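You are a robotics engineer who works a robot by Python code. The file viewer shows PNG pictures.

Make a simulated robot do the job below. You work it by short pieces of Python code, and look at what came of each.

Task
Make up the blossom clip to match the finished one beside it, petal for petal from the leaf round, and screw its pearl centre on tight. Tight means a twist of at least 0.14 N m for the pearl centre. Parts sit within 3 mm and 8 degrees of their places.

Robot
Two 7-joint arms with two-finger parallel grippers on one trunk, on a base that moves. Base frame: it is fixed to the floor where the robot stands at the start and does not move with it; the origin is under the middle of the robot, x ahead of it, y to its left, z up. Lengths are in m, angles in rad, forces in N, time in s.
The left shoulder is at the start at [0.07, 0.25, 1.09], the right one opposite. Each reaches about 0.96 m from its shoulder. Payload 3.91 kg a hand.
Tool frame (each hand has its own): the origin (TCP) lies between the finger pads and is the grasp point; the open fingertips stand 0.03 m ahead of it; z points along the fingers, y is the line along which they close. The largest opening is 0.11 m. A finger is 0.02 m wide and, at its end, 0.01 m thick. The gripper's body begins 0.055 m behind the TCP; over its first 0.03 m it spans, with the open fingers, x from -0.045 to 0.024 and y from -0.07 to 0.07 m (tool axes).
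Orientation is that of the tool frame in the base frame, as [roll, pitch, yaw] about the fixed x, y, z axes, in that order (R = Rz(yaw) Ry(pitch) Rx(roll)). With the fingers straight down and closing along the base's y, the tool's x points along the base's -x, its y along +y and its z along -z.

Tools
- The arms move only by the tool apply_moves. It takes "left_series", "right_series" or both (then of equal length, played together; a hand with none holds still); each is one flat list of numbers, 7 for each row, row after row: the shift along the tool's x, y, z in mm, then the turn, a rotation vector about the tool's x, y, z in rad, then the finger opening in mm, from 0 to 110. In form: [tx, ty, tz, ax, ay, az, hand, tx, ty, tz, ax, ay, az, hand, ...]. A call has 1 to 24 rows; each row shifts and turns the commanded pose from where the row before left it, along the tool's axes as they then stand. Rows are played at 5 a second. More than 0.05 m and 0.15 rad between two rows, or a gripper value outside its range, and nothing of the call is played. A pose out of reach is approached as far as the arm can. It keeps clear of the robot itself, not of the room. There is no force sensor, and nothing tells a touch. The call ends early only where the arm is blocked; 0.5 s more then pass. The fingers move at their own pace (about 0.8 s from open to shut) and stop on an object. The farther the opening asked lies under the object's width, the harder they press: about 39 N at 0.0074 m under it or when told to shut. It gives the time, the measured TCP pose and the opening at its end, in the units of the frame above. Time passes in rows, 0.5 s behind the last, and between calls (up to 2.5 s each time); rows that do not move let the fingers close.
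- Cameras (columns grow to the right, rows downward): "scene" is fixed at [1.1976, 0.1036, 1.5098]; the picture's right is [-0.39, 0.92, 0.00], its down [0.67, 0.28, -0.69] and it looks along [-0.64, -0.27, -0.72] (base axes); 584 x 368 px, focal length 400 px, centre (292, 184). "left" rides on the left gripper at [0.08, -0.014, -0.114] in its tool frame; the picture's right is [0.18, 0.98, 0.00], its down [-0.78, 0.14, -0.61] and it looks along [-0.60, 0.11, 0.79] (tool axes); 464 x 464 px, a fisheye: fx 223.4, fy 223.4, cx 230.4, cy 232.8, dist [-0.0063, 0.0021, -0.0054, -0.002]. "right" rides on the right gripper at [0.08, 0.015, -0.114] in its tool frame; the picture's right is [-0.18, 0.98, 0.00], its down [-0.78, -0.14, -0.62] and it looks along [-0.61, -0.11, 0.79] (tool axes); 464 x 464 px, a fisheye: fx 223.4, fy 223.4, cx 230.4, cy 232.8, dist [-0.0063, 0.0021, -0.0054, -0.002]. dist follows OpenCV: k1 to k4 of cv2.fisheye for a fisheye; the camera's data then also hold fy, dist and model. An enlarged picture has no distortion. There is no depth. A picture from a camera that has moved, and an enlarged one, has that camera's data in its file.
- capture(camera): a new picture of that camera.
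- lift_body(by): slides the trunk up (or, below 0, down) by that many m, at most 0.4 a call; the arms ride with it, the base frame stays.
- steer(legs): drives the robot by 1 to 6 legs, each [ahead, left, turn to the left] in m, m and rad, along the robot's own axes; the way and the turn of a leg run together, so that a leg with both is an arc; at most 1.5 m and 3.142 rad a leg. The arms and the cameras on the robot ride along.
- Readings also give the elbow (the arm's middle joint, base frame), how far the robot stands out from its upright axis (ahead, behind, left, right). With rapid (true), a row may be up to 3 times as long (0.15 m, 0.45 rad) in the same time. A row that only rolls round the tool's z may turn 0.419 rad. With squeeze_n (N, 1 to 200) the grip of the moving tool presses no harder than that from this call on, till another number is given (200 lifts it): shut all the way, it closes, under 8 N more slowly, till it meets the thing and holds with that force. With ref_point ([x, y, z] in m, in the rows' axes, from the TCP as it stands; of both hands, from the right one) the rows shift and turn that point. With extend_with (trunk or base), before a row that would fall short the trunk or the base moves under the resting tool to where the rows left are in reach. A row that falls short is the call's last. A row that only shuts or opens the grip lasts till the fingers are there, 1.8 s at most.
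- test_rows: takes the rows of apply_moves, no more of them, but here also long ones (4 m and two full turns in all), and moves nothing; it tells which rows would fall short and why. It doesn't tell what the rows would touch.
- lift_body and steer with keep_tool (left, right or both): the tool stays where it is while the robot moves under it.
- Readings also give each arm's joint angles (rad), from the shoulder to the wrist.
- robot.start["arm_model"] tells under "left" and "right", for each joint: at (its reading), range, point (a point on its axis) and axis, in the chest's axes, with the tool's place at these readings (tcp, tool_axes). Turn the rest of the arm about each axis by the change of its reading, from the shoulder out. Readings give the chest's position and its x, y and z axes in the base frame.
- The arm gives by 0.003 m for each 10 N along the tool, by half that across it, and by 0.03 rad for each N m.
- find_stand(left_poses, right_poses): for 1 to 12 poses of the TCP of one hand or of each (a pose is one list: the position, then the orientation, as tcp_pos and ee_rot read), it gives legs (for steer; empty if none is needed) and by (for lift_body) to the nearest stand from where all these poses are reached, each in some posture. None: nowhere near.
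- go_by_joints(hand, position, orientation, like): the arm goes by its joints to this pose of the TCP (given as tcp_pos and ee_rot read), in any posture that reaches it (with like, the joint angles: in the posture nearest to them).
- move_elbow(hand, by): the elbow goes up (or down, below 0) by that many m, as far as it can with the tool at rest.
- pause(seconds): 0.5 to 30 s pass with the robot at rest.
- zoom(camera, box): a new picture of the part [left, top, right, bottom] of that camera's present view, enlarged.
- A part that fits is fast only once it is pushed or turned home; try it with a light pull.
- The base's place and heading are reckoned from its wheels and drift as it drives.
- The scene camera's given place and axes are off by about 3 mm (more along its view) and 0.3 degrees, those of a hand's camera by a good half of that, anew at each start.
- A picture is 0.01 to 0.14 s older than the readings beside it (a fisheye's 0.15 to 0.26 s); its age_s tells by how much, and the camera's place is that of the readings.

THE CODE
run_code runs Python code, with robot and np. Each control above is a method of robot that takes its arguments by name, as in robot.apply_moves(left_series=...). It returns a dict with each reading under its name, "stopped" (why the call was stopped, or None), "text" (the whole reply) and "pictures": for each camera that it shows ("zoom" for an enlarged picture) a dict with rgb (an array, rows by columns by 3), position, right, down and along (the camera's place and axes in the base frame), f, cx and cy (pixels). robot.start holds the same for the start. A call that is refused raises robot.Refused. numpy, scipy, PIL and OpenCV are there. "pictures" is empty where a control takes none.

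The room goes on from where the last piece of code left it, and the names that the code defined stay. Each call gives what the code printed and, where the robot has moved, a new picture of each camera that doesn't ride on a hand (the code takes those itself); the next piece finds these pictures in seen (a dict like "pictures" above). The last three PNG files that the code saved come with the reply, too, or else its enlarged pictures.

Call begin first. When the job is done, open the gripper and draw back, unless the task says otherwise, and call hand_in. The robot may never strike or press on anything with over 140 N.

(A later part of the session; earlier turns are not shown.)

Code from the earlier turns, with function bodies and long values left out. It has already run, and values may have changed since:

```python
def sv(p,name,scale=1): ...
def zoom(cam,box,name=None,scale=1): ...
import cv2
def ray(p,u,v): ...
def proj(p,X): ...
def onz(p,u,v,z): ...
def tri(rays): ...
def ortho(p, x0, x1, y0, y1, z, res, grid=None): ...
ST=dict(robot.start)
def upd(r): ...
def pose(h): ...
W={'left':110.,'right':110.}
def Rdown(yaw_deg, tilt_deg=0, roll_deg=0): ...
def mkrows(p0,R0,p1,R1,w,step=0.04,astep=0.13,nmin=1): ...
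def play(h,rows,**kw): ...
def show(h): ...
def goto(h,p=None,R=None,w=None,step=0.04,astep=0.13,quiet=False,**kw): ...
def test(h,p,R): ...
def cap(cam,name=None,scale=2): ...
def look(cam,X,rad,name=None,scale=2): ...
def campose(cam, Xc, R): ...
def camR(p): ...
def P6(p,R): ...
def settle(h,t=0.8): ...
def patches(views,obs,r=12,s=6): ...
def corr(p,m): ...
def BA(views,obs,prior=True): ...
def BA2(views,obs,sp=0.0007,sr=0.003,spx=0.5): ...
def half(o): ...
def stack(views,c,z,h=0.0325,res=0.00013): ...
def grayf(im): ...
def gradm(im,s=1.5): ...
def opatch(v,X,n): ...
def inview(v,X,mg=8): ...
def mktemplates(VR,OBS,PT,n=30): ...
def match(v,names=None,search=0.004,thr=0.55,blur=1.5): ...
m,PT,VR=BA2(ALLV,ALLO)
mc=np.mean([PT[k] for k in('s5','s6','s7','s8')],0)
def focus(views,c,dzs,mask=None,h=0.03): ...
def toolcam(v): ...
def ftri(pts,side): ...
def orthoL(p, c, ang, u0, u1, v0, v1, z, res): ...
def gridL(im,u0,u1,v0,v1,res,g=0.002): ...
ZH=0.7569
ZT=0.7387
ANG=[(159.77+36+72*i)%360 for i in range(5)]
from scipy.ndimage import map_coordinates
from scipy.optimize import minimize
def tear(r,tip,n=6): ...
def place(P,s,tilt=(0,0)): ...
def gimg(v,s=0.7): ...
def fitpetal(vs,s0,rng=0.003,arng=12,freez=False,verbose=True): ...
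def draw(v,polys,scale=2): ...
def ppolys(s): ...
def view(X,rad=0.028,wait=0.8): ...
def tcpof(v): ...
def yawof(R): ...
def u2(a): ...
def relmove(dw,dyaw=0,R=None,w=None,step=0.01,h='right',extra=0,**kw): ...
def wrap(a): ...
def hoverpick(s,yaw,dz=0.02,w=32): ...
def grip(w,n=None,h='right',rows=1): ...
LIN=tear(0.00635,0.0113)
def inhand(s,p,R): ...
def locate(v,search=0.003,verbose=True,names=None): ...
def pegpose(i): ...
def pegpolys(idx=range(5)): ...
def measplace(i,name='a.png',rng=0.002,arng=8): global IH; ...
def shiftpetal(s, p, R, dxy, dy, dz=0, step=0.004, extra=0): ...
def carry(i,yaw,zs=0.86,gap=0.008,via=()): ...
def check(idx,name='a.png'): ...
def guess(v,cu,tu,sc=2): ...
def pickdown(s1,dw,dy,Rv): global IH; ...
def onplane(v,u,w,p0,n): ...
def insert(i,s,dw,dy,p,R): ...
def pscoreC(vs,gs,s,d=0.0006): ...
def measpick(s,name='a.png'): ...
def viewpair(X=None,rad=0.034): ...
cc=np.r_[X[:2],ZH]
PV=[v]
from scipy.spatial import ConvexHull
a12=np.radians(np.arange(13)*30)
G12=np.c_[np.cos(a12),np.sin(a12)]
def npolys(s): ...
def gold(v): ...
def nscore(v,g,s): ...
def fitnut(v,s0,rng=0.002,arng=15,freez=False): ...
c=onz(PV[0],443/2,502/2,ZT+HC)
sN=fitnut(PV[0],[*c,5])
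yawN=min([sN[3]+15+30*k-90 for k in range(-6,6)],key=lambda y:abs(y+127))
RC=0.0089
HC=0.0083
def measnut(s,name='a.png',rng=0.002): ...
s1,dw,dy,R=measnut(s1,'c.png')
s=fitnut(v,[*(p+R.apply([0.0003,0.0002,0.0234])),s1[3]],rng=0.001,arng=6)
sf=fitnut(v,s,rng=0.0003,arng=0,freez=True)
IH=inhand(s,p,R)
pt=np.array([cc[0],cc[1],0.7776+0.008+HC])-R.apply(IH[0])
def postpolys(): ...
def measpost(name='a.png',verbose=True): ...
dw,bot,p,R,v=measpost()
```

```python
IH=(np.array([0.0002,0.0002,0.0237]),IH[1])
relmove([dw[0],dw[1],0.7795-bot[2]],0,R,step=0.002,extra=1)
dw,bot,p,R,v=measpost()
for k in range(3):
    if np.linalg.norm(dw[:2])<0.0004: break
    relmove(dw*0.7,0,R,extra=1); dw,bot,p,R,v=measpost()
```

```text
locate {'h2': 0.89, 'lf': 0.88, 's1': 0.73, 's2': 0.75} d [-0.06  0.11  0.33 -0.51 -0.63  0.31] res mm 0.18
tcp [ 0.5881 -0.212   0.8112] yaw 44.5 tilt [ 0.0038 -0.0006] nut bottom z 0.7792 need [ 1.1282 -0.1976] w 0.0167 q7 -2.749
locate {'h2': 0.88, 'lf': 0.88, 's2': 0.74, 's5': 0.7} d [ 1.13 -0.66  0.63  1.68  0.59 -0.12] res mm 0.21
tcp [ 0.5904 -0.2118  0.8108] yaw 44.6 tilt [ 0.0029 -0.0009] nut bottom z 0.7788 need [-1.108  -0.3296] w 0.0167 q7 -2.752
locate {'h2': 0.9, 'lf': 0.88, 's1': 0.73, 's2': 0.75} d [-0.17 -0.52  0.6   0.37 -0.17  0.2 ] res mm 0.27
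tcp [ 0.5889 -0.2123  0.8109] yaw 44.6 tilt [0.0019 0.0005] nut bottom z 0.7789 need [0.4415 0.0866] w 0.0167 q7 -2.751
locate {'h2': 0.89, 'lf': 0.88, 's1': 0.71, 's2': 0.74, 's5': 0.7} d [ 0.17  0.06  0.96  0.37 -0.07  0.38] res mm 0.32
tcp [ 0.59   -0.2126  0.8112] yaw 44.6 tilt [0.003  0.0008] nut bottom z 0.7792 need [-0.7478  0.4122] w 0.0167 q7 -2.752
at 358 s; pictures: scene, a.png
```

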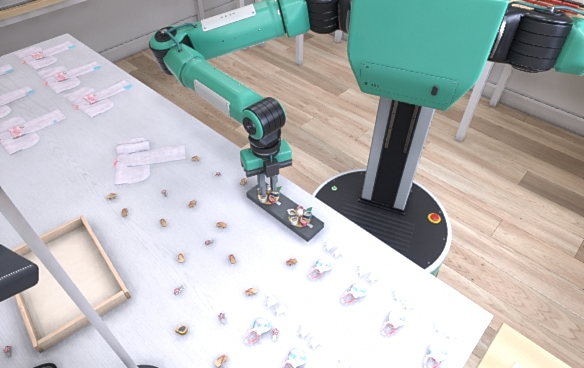

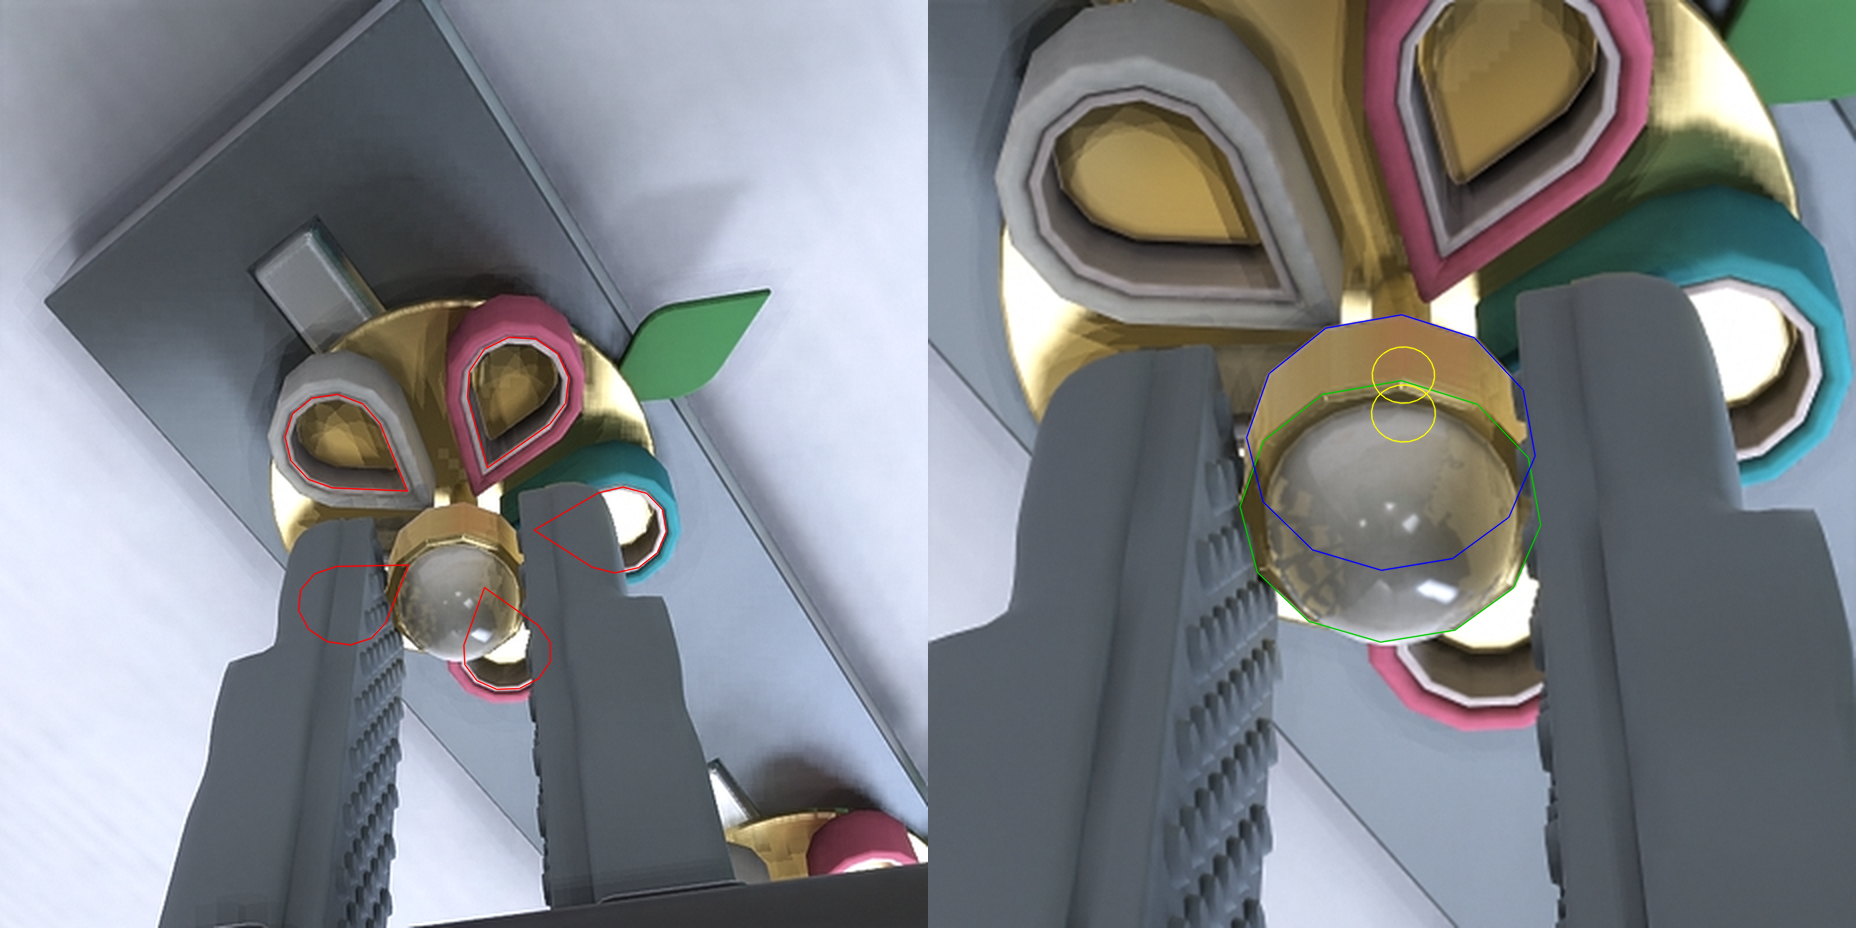

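```python
ZC=bot[2]
for k in range(3):
    relmove([dw[0]*0.4,dw[1]*0.4,-0.002],0,R,step=0.001,extra=1); ZC-=0.002
    print('commanded bottom %.4f'%ZC); dw,bot,p,R,v=measpost(verbose=False)
    if bot[2]-ZC>0.0018: break
```

```text
commanded bottom 0.7772
tcp [ 0.5897 -0.2121  0.8089] yaw 44.5 tilt [0.0046 0.0002] nut bottom z 0.7769 need [-0.4454 -0.1057] w 0.0167 q7 -2.752
commanded bottom 0.7752
tcp [ 0.5883 -0.2115  0.8078] yaw 44.5 tilt [0.0048 0.0011] nut bottom z 0.7758 need [ 0.8771 -0.7206] w 0.0167 q7 -2.747
commanded bottom 0.7732
tcp [ 0.5892 -0.212   0.8037] yaw 44.3 tilt [ 0.0052 -0.0005] nut bottom z 0.7717 need [ 0.0258 -0.1659] w 0.0167 q7 -2.751
at 363 s; pictures: scene, a.png
```

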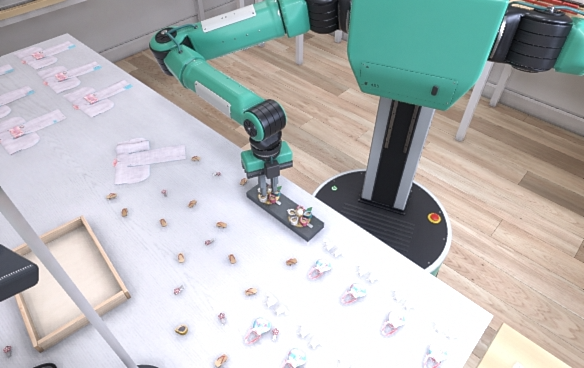

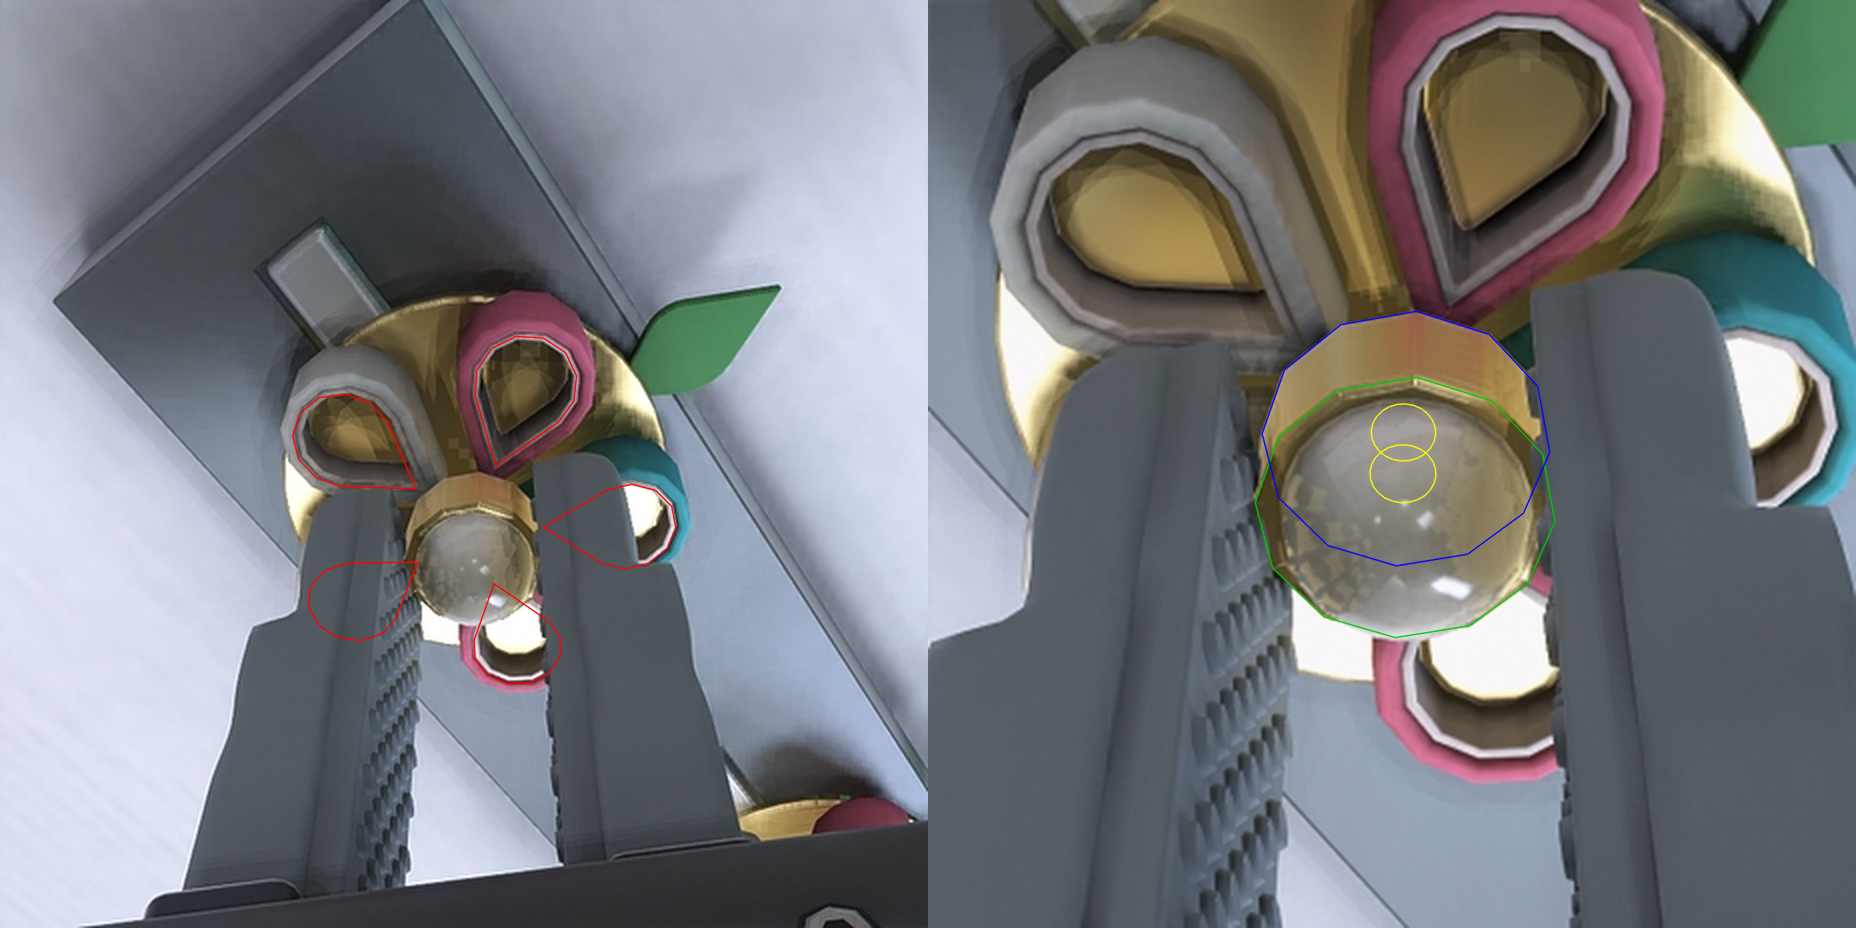

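```python
for k in range(2):
    relmove([0,0,-0.001],0,R,step=0.001,extra=1); ZC-=0.001
    print('commanded bottom %.4f'%ZC); dw,bot,p,R,v=measpost(verbose=True)
```

```text
commanded bottom 0.7722
locate {'h2': 0.9, 'lf': 0.88, 's1': 0.78, 's2': 0.75} d [-0.16  0.3   0.37 -0.82 -4.41  4.2 ] res mm 0.22
tcp [ 0.5892 -0.2119  0.8035] yaw 44.2 tilt [ 0.0055 -0.0001] nut bottom z 0.7715 need [-0.0354 -0.2431] w 0.0167 q7 -2.749
commanded bottom 0.7712
locate {'h2': 0.89, 'lf': 0.88, 's1': 0.78, 's2': 0.77} d [ 0.01 -0.36  0.79  0.14 -1.25  4.42] res mm 0.44
tcp [ 0.5895 -0.2119  0.8044] yaw 44.3 tilt [ 0.0003 -0.0012] nut bottom z 0.7724 need [-0.097  -0.2027] w 0.0167 q7 -2.751
at 366 s; pictures: scene, a.png
```

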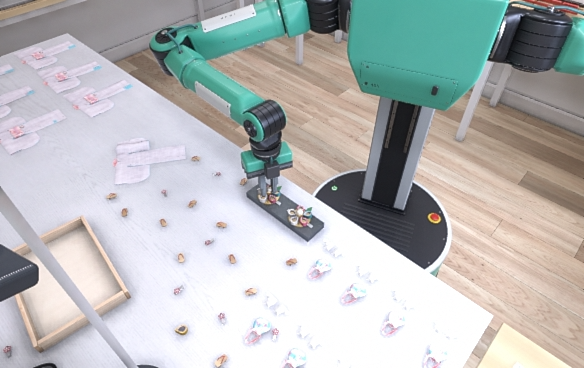

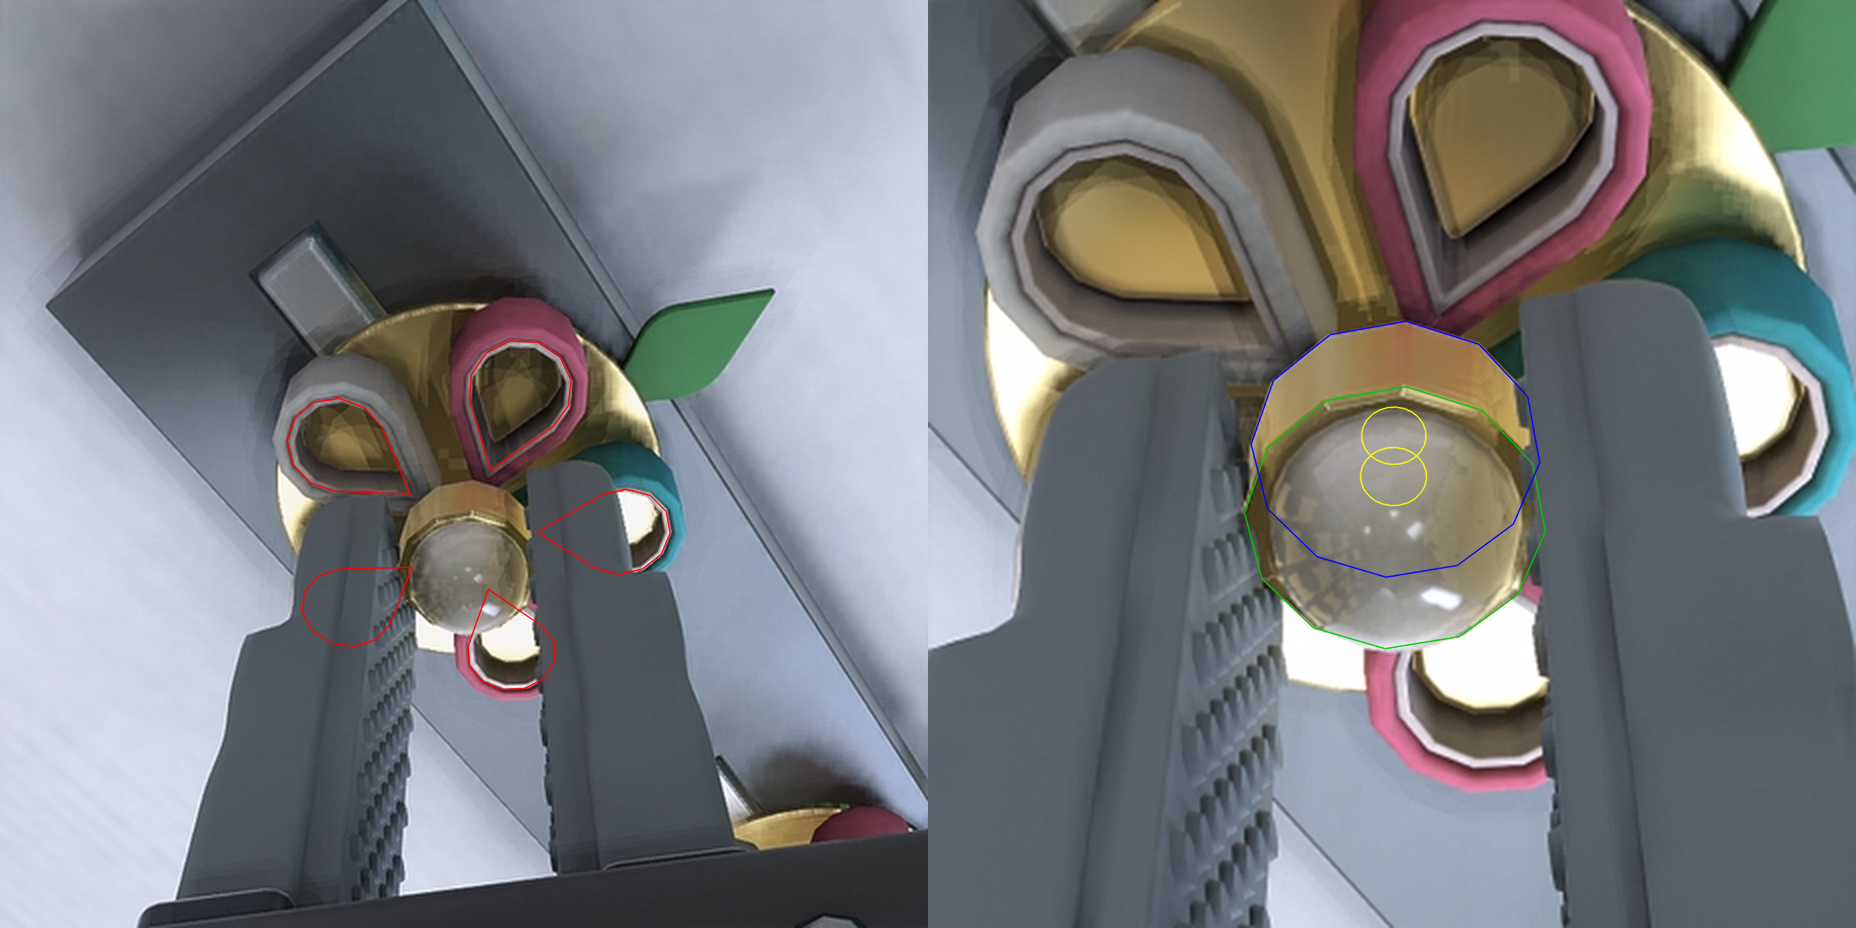

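```python
SC0=zoom('scene',[235,165,345,255])
def turn(deg,dz=0,astep=0.1):
    n=int(np.ceil(abs(np.radians(deg))/astep))
    return play('right',[[0,0,dz*1000/n,0,0,np.radians(deg)/n,W['right']]]*n+[[0,0,0,0,0,0,W['right']]])
def mon(label=''):
    vr=view(cc+[0,0,0.004],0.06); v1=locate(vr,verbose=False,names=[k for k in PT if k[0] in 'sh']); p,R=tcpof(v1); pr,Rr=tcpof(vr)
    pos=p+R.apply(IH[0]); s=np.r_[pos,yawof(R)+IH[1]]
    z=look('right',pos-[0,0,0.006],0.02); v2=dict(z)
    for k in('position','right','down','along'): v2[k]=v1[k]
    bot=p+R.apply(IH[0]+[0,0,HC]); o,sc=match(v1,names=['lf'],thr=0.7)
    lf=np.round((onz(v1,*o['lf'],PT['lf'][2])-PT['lf'])[:2]*1000,1) if o else None
    print(label,'yaw %.2f (raw %.2f, read %.2f)'%(yawof(R),yawof(Rr),yawof(pose('right')[1])),'bottom %.4f'%bot[2],'off',np.round((bot-cc)[:2]*1000,1),'leaf',lf,'w',ST['right_width'],'q7',ST['right_joint angles'][6])
    im=draw(v2,npolys(s)[:1],1); cv2.putText(im,label,(5,20),0,0.7,(255,255,0),2)
    return im,yawof(R),v2
def sheet(ims,name='a.png',n=4):
    ims=list(ims)+[np.zeros_like(ims[0])]*(-len(ims)%n)
    sv(np.vstack([np.hstack(ims[i:i+n]) for i in range(0,len(ims),n)]),name)
ims=[]; im,y0,_=mon('0'); ims.append(im)
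for k in range(1,4):
    r=turn(40,0.0001); im,y,_=mon(str(40*k)); ims.append(im)
    if r['stopped']: break
sheet(ims)
```

```text
0 yaw 44.69 (raw 44.59, read 44.38) bottom 0.7731 off [-0.6  0.3] leaf [-1.  -0.1] w 0.0167 q7 -2.751
40 yaw 4.94 (raw 4.90, read 4.96) bottom 0.7722 off [-0.   0.2] leaf [-0.1  0.3] w 0.0162 q7 -2.066
80 yaw -35.11 (raw -35.16, read -35.16) bottom 0.7721 off [-0.1 -0.1] leaf [-0.2  0.5] w 0.0162 q7 -1.379
120 yaw -74.93 (raw -74.95, read -74.98) bottom 0.7723 off [-0.1  0.1] leaf [-0.4  0.6] w 0.0162 q7 -0.693
at 374 s; pictures: scene, a.png
```

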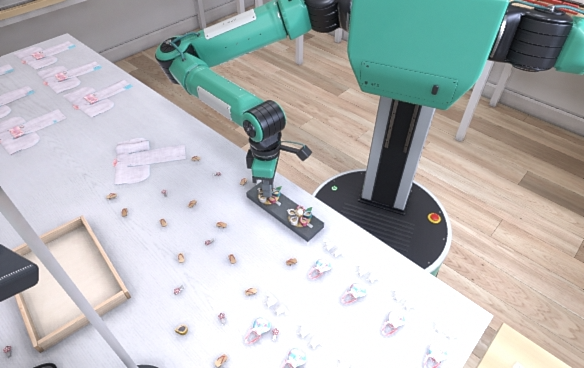

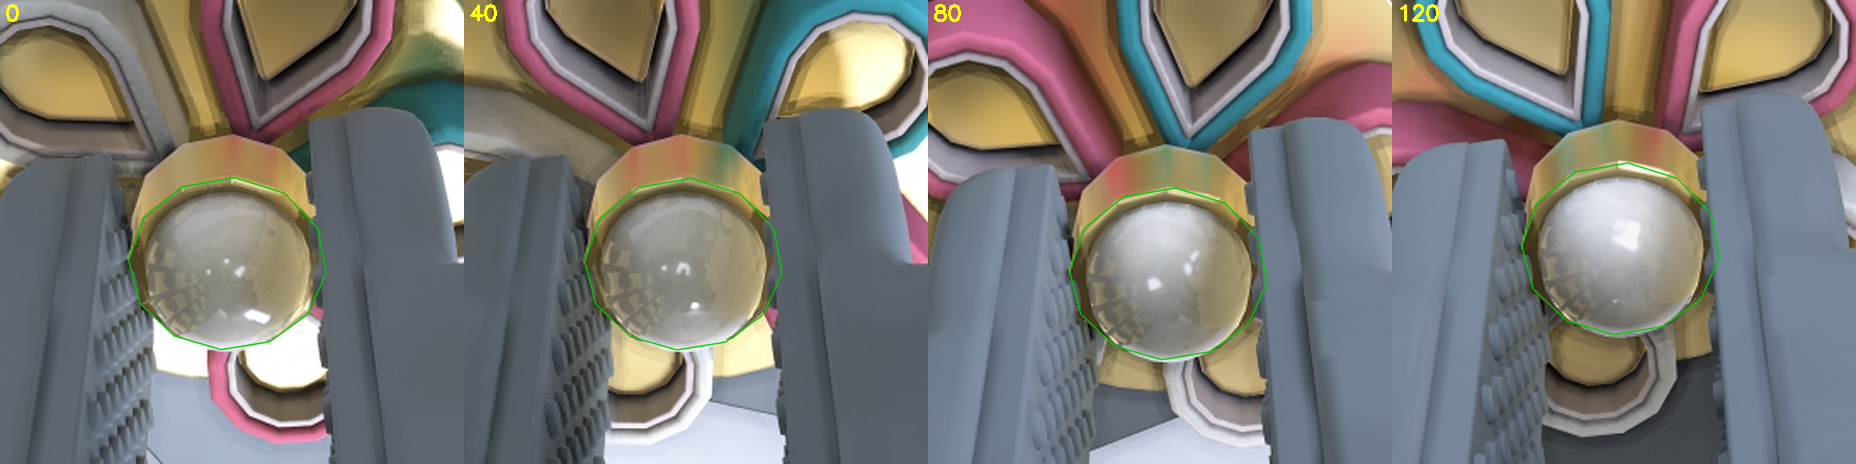

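```python
ims=[]
for k in range(4,9):
    r=turn(40,0.0001); im,y,_=mon(str(40*k)); ims.append(im)
    if r['stopped']: break
sheet(ims,n=3)
```

```text
160 yaw -115.15 (raw -115.24, read -115.14) bottom 0.7723 off [-0.3  0.3] leaf [-0.4  0.9] w 0.0162 q7 0.005
200 yaw -155.09 (raw -155.07, read -155.08) bottom 0.7721 off [-0.2 -0.1] leaf None w 0.0162 q7 0.688
240 yaw 165.30 (raw 165.28, read 165.22) bottom 0.7720 off [-0.1 -0.1] leaf [-0.4  0.2] w 0.0162 q7 1.367
280 yaw 125.00 (raw 124.97, read 124.94) bottom 0.7720 off [ 0.1 -0.4] leaf None w 0.0162 q7 2.053
320 yaw 85.05 (raw 85.01, read 85.12) bottom 0.7715 off [ 0.2 -0.1] leaf [-0.2  0.1] w 0.0162 q7 2.733
at 387 s; pictures: scene, a.png
```

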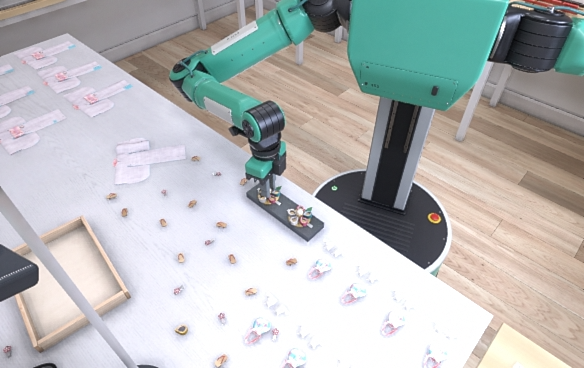

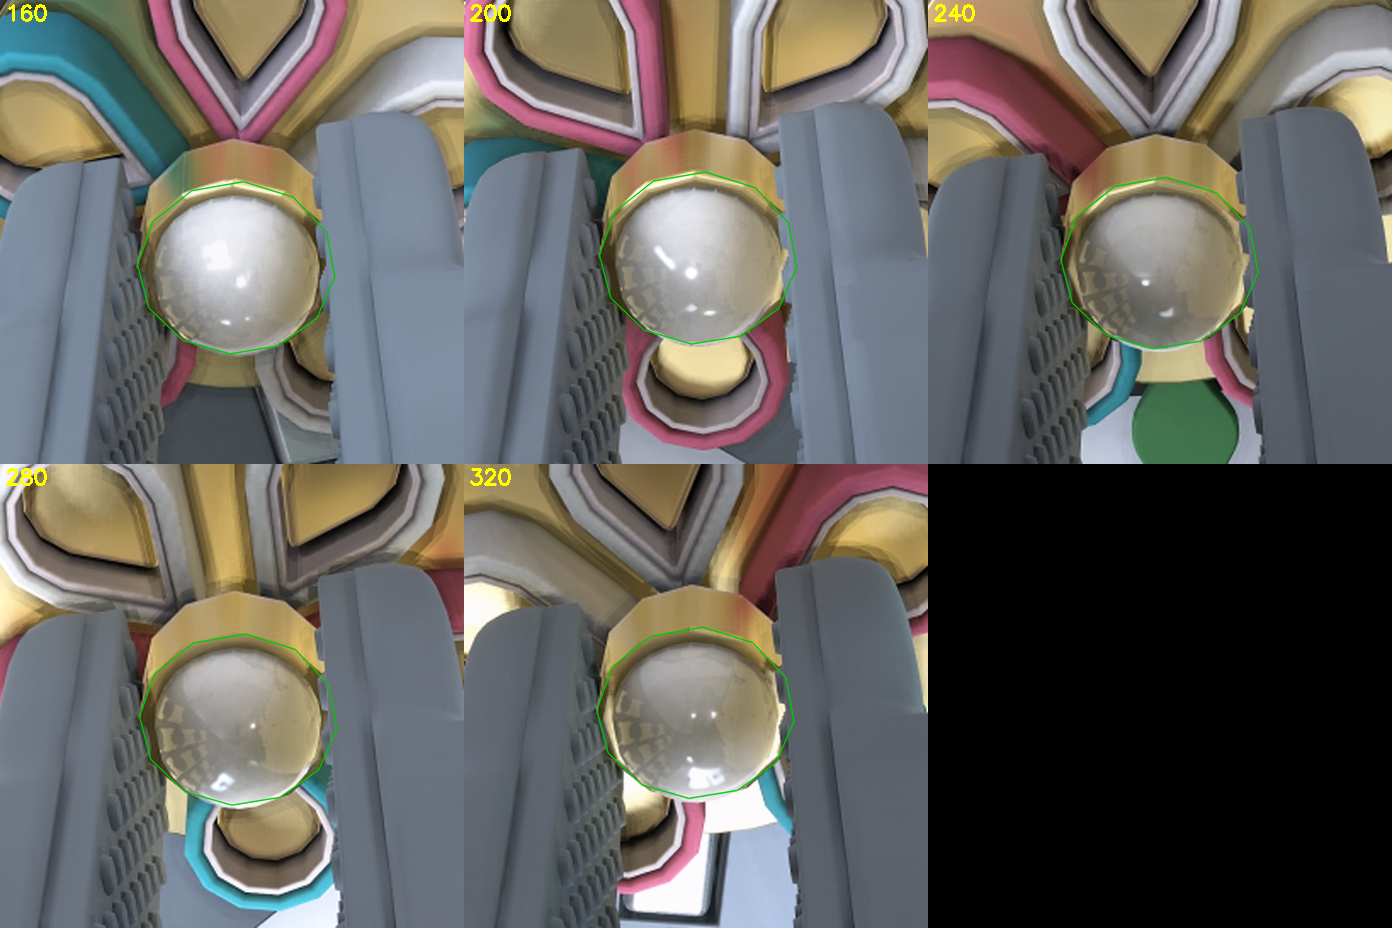

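```python
show('right')
p,R=pose('right')
relmove([0,0,0.0022],0,R,step=0.001,extra=1)
im,y,_=mon('unloaded')
grip(27); settle('right',0.5)
relmove([0,0,0.004],0,R,step=0.002,extra=1)
v1=locate(view(cc+[0,0,0.004],0.06),names=[k for k in PT if k[0] in 'sh'])
z=look('right',cc+[0,0,0.018],0.024); v2=dict(z)
for k in('position','right','down','along'): v2[k]=v1[k]
p,R=tcpof(v1); print(p,yawof(R))
sv(draw(v2,npolys([cc[0],cc[1],0.7718+HC,y+IH[1]])),'a.png')
```

```text
right t 387.2 pos [ 0.59   -0.212   0.8027] yaw 85.12 z [-0.0043  0.0034 -1.    ] w 0.0162 q [ 0.8   0.89 -0.94  2.17 -1.96  1.8   2.73]
unloaded yaw 85.09 (raw 85.06, read 85.12) bottom 0.7718 off [-0.1 -0.1] leaf [-0.6  0.4] w 0.0162 q7 2.735
width 0.0274
locate {'h1': 0.73, 's1': 0.75, 's2': 0.75, 's3': 0.9, 's4': 0.89, 's5': 0.85, 's6': 0.78} d [-0.04  0.13  1.18 -1.17  0.51 -0.59] res mm 0.36
[ 0.589  -0.2121  0.8081] 85.10833027469272
at 392 s; pictures: scene, a.png
```

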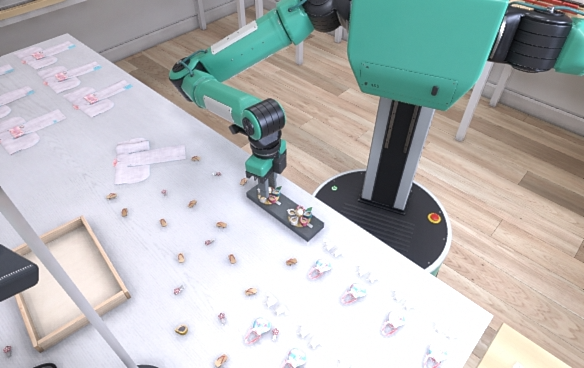

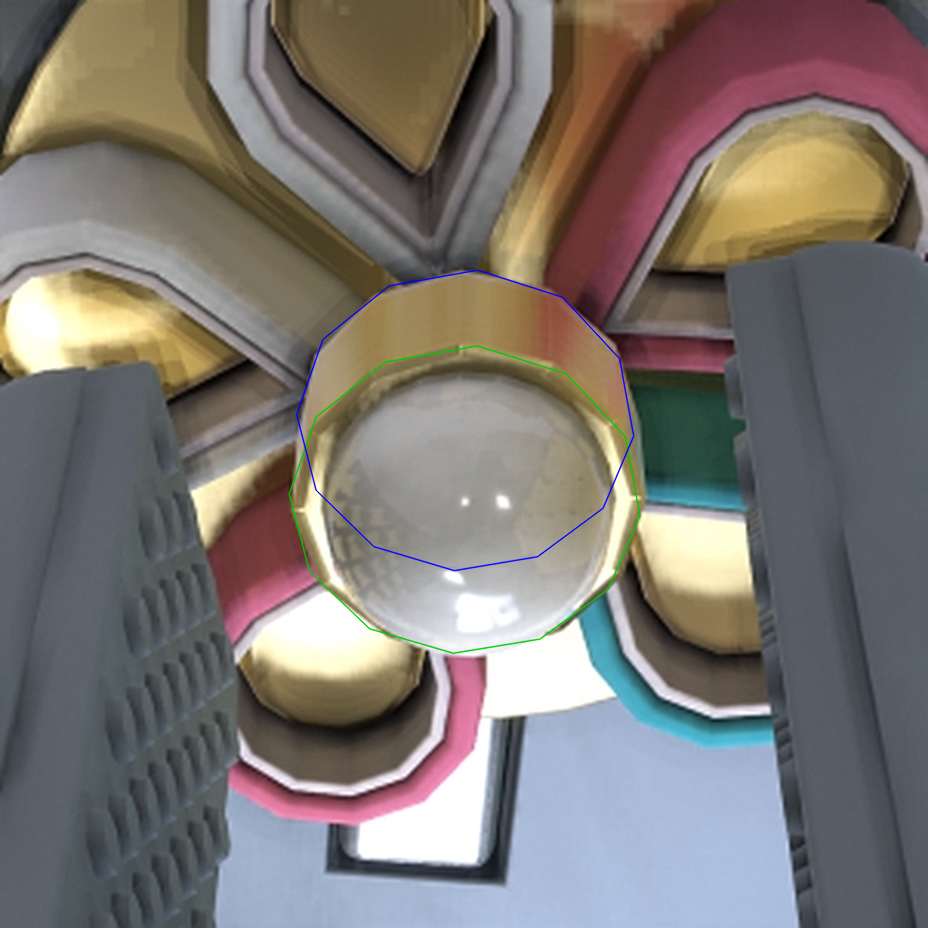

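```python
HN=[k for k in PT if k[0] in 'sh']
def nview():
    v1=locate(view(cc+[0,0,0.004],0.06),names=HN,verbose=False)
    z=look('right',cc+[0,0,0.018],0.024); v2=dict(z)
    for k in('position','right','down','along'): v2[k]=v1[k]
    return v2
def chroma(v):
    im=v['rgb'].astype(np.float32)+10
    return cv2.GaussianBlur(np.log(im[...,0]/im[...,2]),(0,0),0.8)
def rimfit(vs,c,z0,r0=None):
    gs=[chroma(v) for v in vs]
    def sc(x):
        tot=0
        for v,g in zip(vs,gs):
            a0=np.arctan2(v['position'][1]-c[1],v['position'][0]-c[0]); a=a0+np.radians(np.linspace(-75,75,50)); C=np.c_[np.cos(a),np.sin(a)]
            r=(0.0075+x[3]*1e-3) if r0 is None else r0; s=[c[0]+x[0]*1e-3,c[1]+x[1]*1e-3,z0+x[2]*1e-3,0]
            I=[map_coordinates(g,(proj(v,place(C*(r+d),s))-0.5).T[::-1],order=1) for d in(0.00025,-0.00025)]
            tot+=np.mean(I[0]-I[1])
        return -tot/len(vs)
    best=None
    for dz in(-1,0,1,2):
        for dr in (-0.3,0.1):
            x0=np.array([0,0,dz,dr]); r=minimize(sc,x0,method='Nelder-Mead',options=dict(initial_simplex=x0+np.vstack([np.zeros(4),np.eye(4)*0.25]),xatol=0.003,fatol=1e-6))
            if best is None or r.fun<best.fun: best=r
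    x=best.x; print('rim: dxy mm',np.round(x[:2],2),'z above holder %.2f mm'%((z0-ZH)*1000+x[2]),'r %.2f'%(7.5+x[3] if r0 is None else r0*1000),'score %.2f'%-best.fun)
    return x
xm=rimfit(VR[5:8],mc,ZH+0.022); RP=0.0075+xm[3]*1e-3
NV=[v2]
for k in range(3):
    turn(-100,astep=0.2); NV.append(nview())
show('right')
rimfit(NV,cc,ZH+0.023); rimfit(NV,cc,ZH+0.023,RP)
sheet([v['rgb'] for v in NV])
```

```text
rim: dxy mm [-0.02  0.05] z above holder 22.10 mm r 7.45 score 0.18
right t 401.1 pos [ 0.5891 -0.2125  0.808 ] yaw 24.90 z [ 0.0021  0.0027 -1.    ] w 0.0274 q [ 1.15  0.98 -1.35  2.18 -1.84  1.58 -2.42]
rim: dxy mm [-0.16  0.03] z above holder 23.02 mm r 7.23 score 0.27
rim: dxy mm [-0.17  0.03] z above holder 23.54 mm r 7.45 score 0.26
at 401 s; pictures: scene, a.png
```

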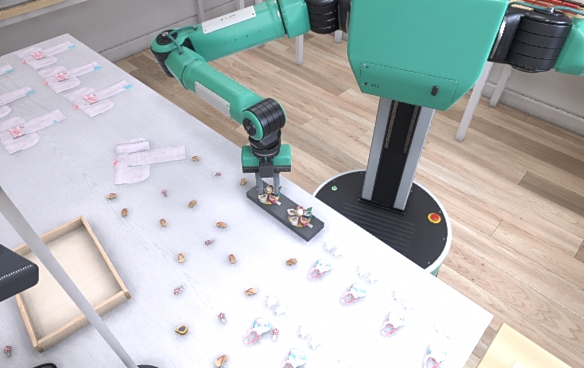

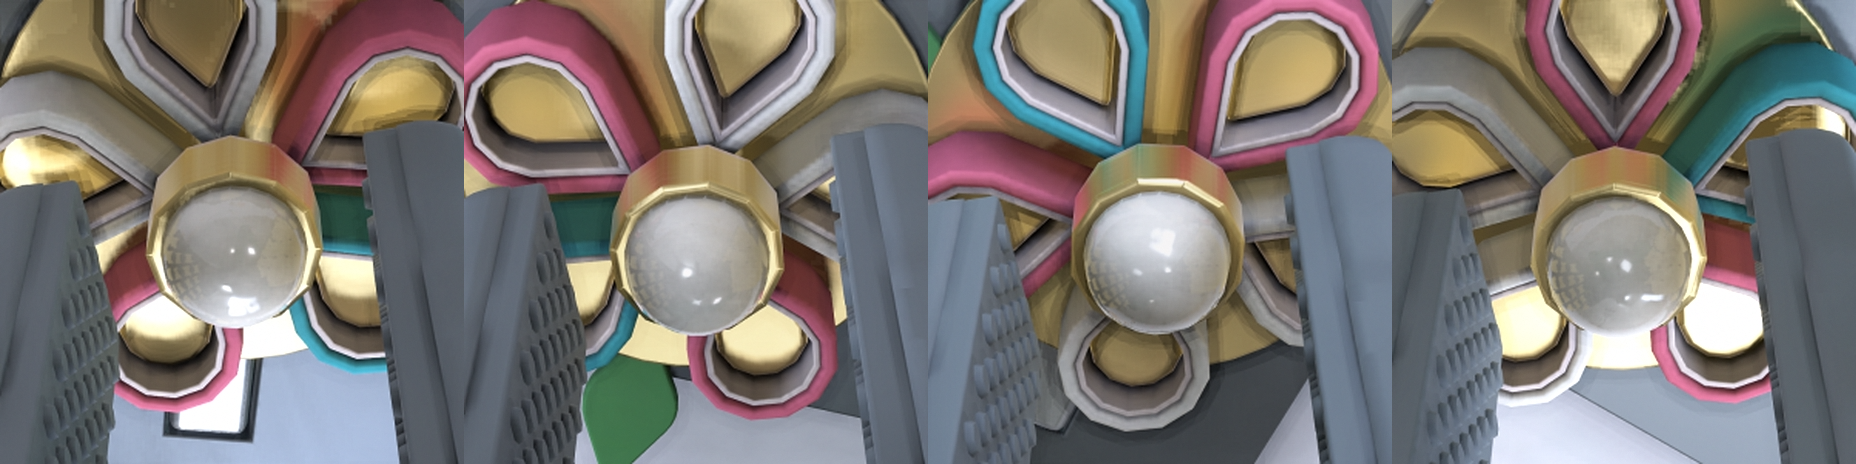

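```python
def regrip(ztcp,sq,dyaw=0):
    if dyaw: turn(-dyaw)
    for k in range(2):
        v=nview(); p,R=tcpof(v); d=np.r_[cc[:2],ztcp]-(p+R.apply([0.0002,0.0002,0]))
        if k and np.abs(d).max()<0.0006: break
        relmove(d*(1 if k==0 else 0.7),0,R,step=0.002,extra=1)
    grip(0,sq); settle('right',0.5)
    return R
R=regrip(0.8033,14,5)
relmove([0,0,-0.0012],0,R,step=0.001)
ims=[]; im,y0,_=mon('0'); ims.append(im)
for k in range(1,8):
    r=turn(44,0.0001); im,y,_=mon(str(44*k)); ims.append(im)
    if r['stopped']: break
sheet(ims)
```

```text
width 0.0168
0 yaw 29.91 (raw 29.98, read 29.94) bottom 0.7713 off [0.5 0.1] leaf [-0.1 -0.1] w 0.0168 q7 -2.505
44 yaw -14.00 (raw -13.98, read -13.96) bottom 0.7709 off [ 0.8 -0.4] leaf [ 0.2 -0.1] w 0.0167 q7 -1.749
88 yaw -58.13 (raw -58.22, read -58.13) bottom 0.7709 off [ 0.6 -0.6] leaf [-0.1 -0.1] w 0.0167 q7 -0.984
132 yaw -102.24 (raw -102.09, read -101.96) bottom 0.7706 off [ 0.2 -0.1] leaf [-0.2  0.7] w 0.0166 q7 -0.232
176 yaw -146.11 (raw -146.07, read -146.14) bottom 0.7708 off [ 0.  -0.4] leaf None w 0.0165 q7 0.525
220 yaw 169.96 (raw 169.94, read 169.80) bottom 0.7705 off [ 0.8 -0.3] leaf [-1.3  0.4] w 0.0162 q7 1.283
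264 yaw 126.10 (raw 126.14, read 126.03) bottom 0.7704 off [ 0.7 -0.3] leaf None w 0.0162 q7 2.035
308 yaw 81.99 (raw 82.06, read 81.85) bottom 0.7703 off [ 0.5 -0.7] leaf [-0.3  0.7] w 0.0162 q7 2.78
at 427 s; pictures: scene, a.png
```

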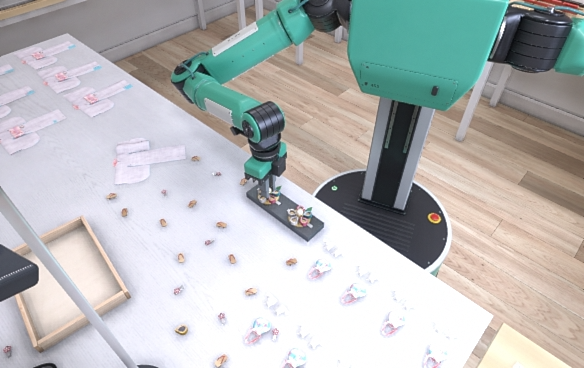

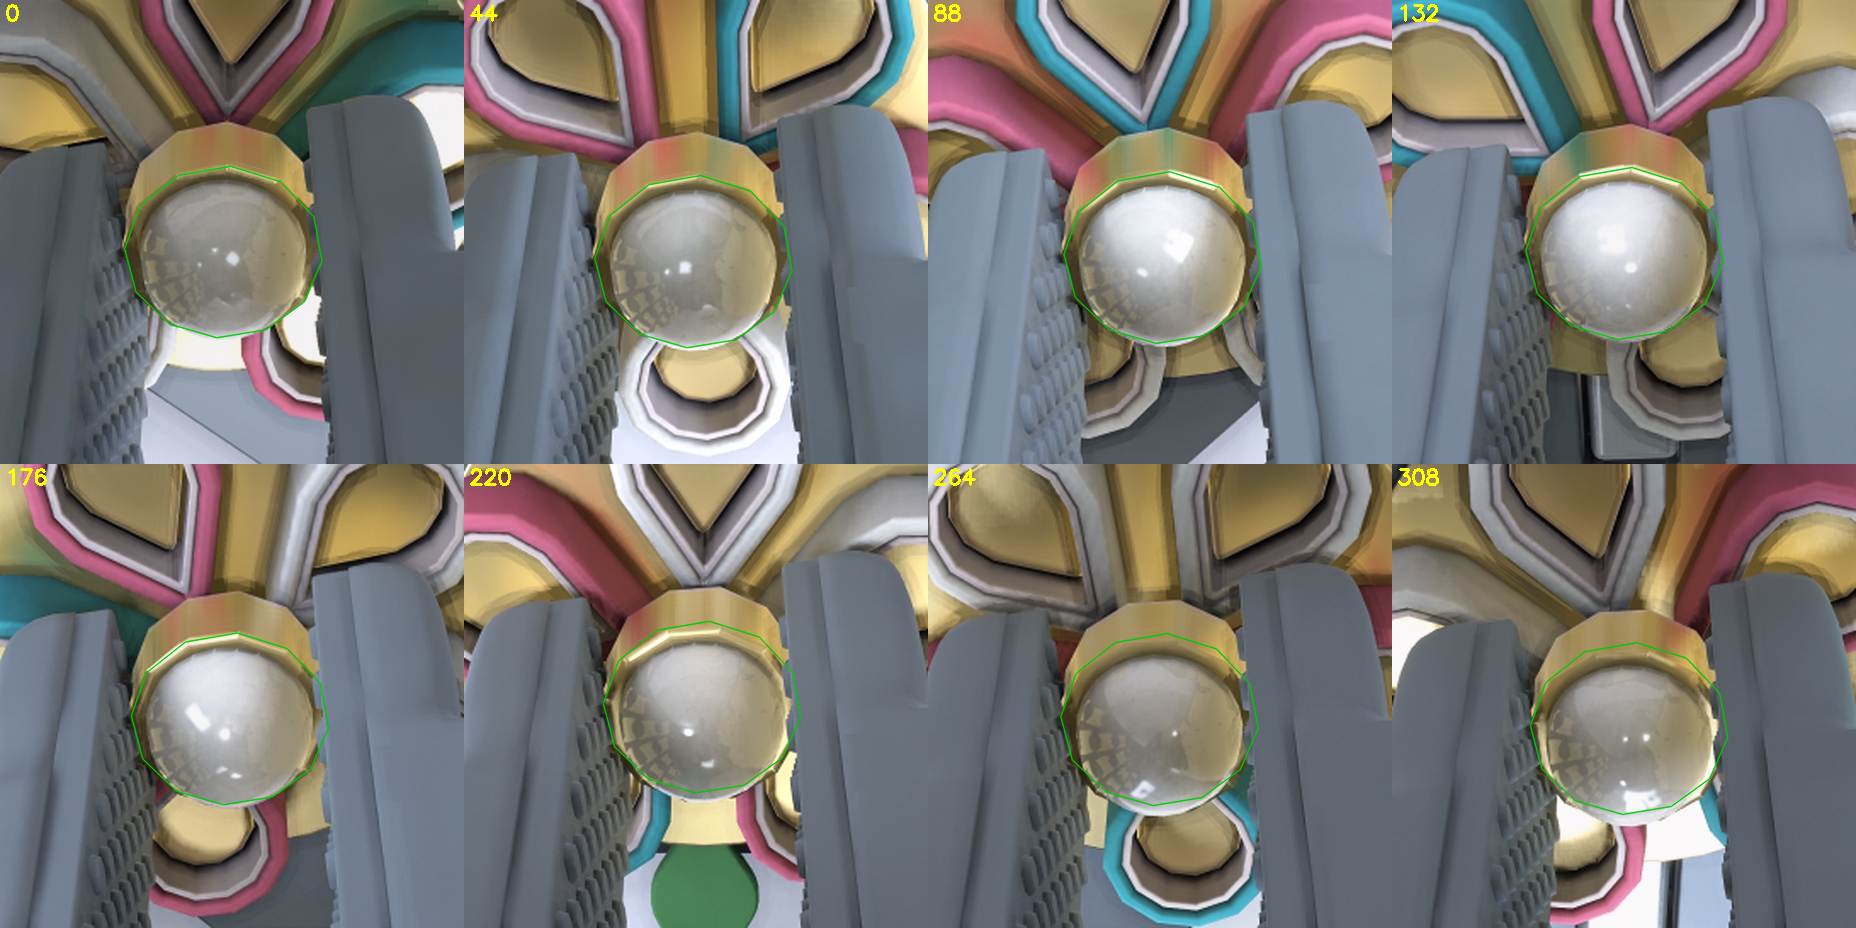

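```python
def release_and_measure(back=300,up=0.0015):
    p,R=pose('right')
    relmove([0,0,up],0,R,step=0.001,extra=1)
    grip(27); settle('right',0.5)
    relmove([0,0,0.004],0,R,step=0.002,extra=1)
    NV=[nview()]
    for k in range(3):
        turn(-back/3,astep=0.2); NV.append(nview())
    show('right')
    x=rimfit(NV,cc,ZH+0.0225); x=rimfit(NV,cc,ZH+0.0225,RP)
    return NV,x
def nutangle(v,c,ztop):
    # vertex angle from the near-side bottom outline and top rim
    g=cv2.GaussianBlur(v['rgb'].astype(np.float32),(0,0),0.7); best=[]
    a0=np.arctan2(v['position'][1]-c[1],v['position'][0]-c[0])
    bx=(-0.012,0.012,-0.012,0.012)
    return gridL(orthoL(v,c,0,*bx,ztop,0.00005),*bx,0.00005)
NV2,x=release_and_measure()
c=cc+[x[0]*1e-3,x[1]*1e-3,0]
sheet([v['rgb'] for v in NV2],'a.png')
sheet([nutangle(v,c,ZH+0.0222) for v in NV2],'b.png')
```

```text
width 0.027
right t 439.2 pos [ 0.5898 -0.2134  0.8073] yaw 21.86 z [-0.0023  0.003  -1.    ] w 0.027 q [ 1.15  0.98 -1.36  2.17 -1.84  1.58 -2.36]
rim: dxy mm [-0.39  0.43] z above holder 22.19 mm r 7.14 score 0.27
rim: dxy mm [-0.41  0.43] z above holder 22.88 mm r 7.45 score 0.26
at 439 s; pictures: scene, a.png, b.png
```

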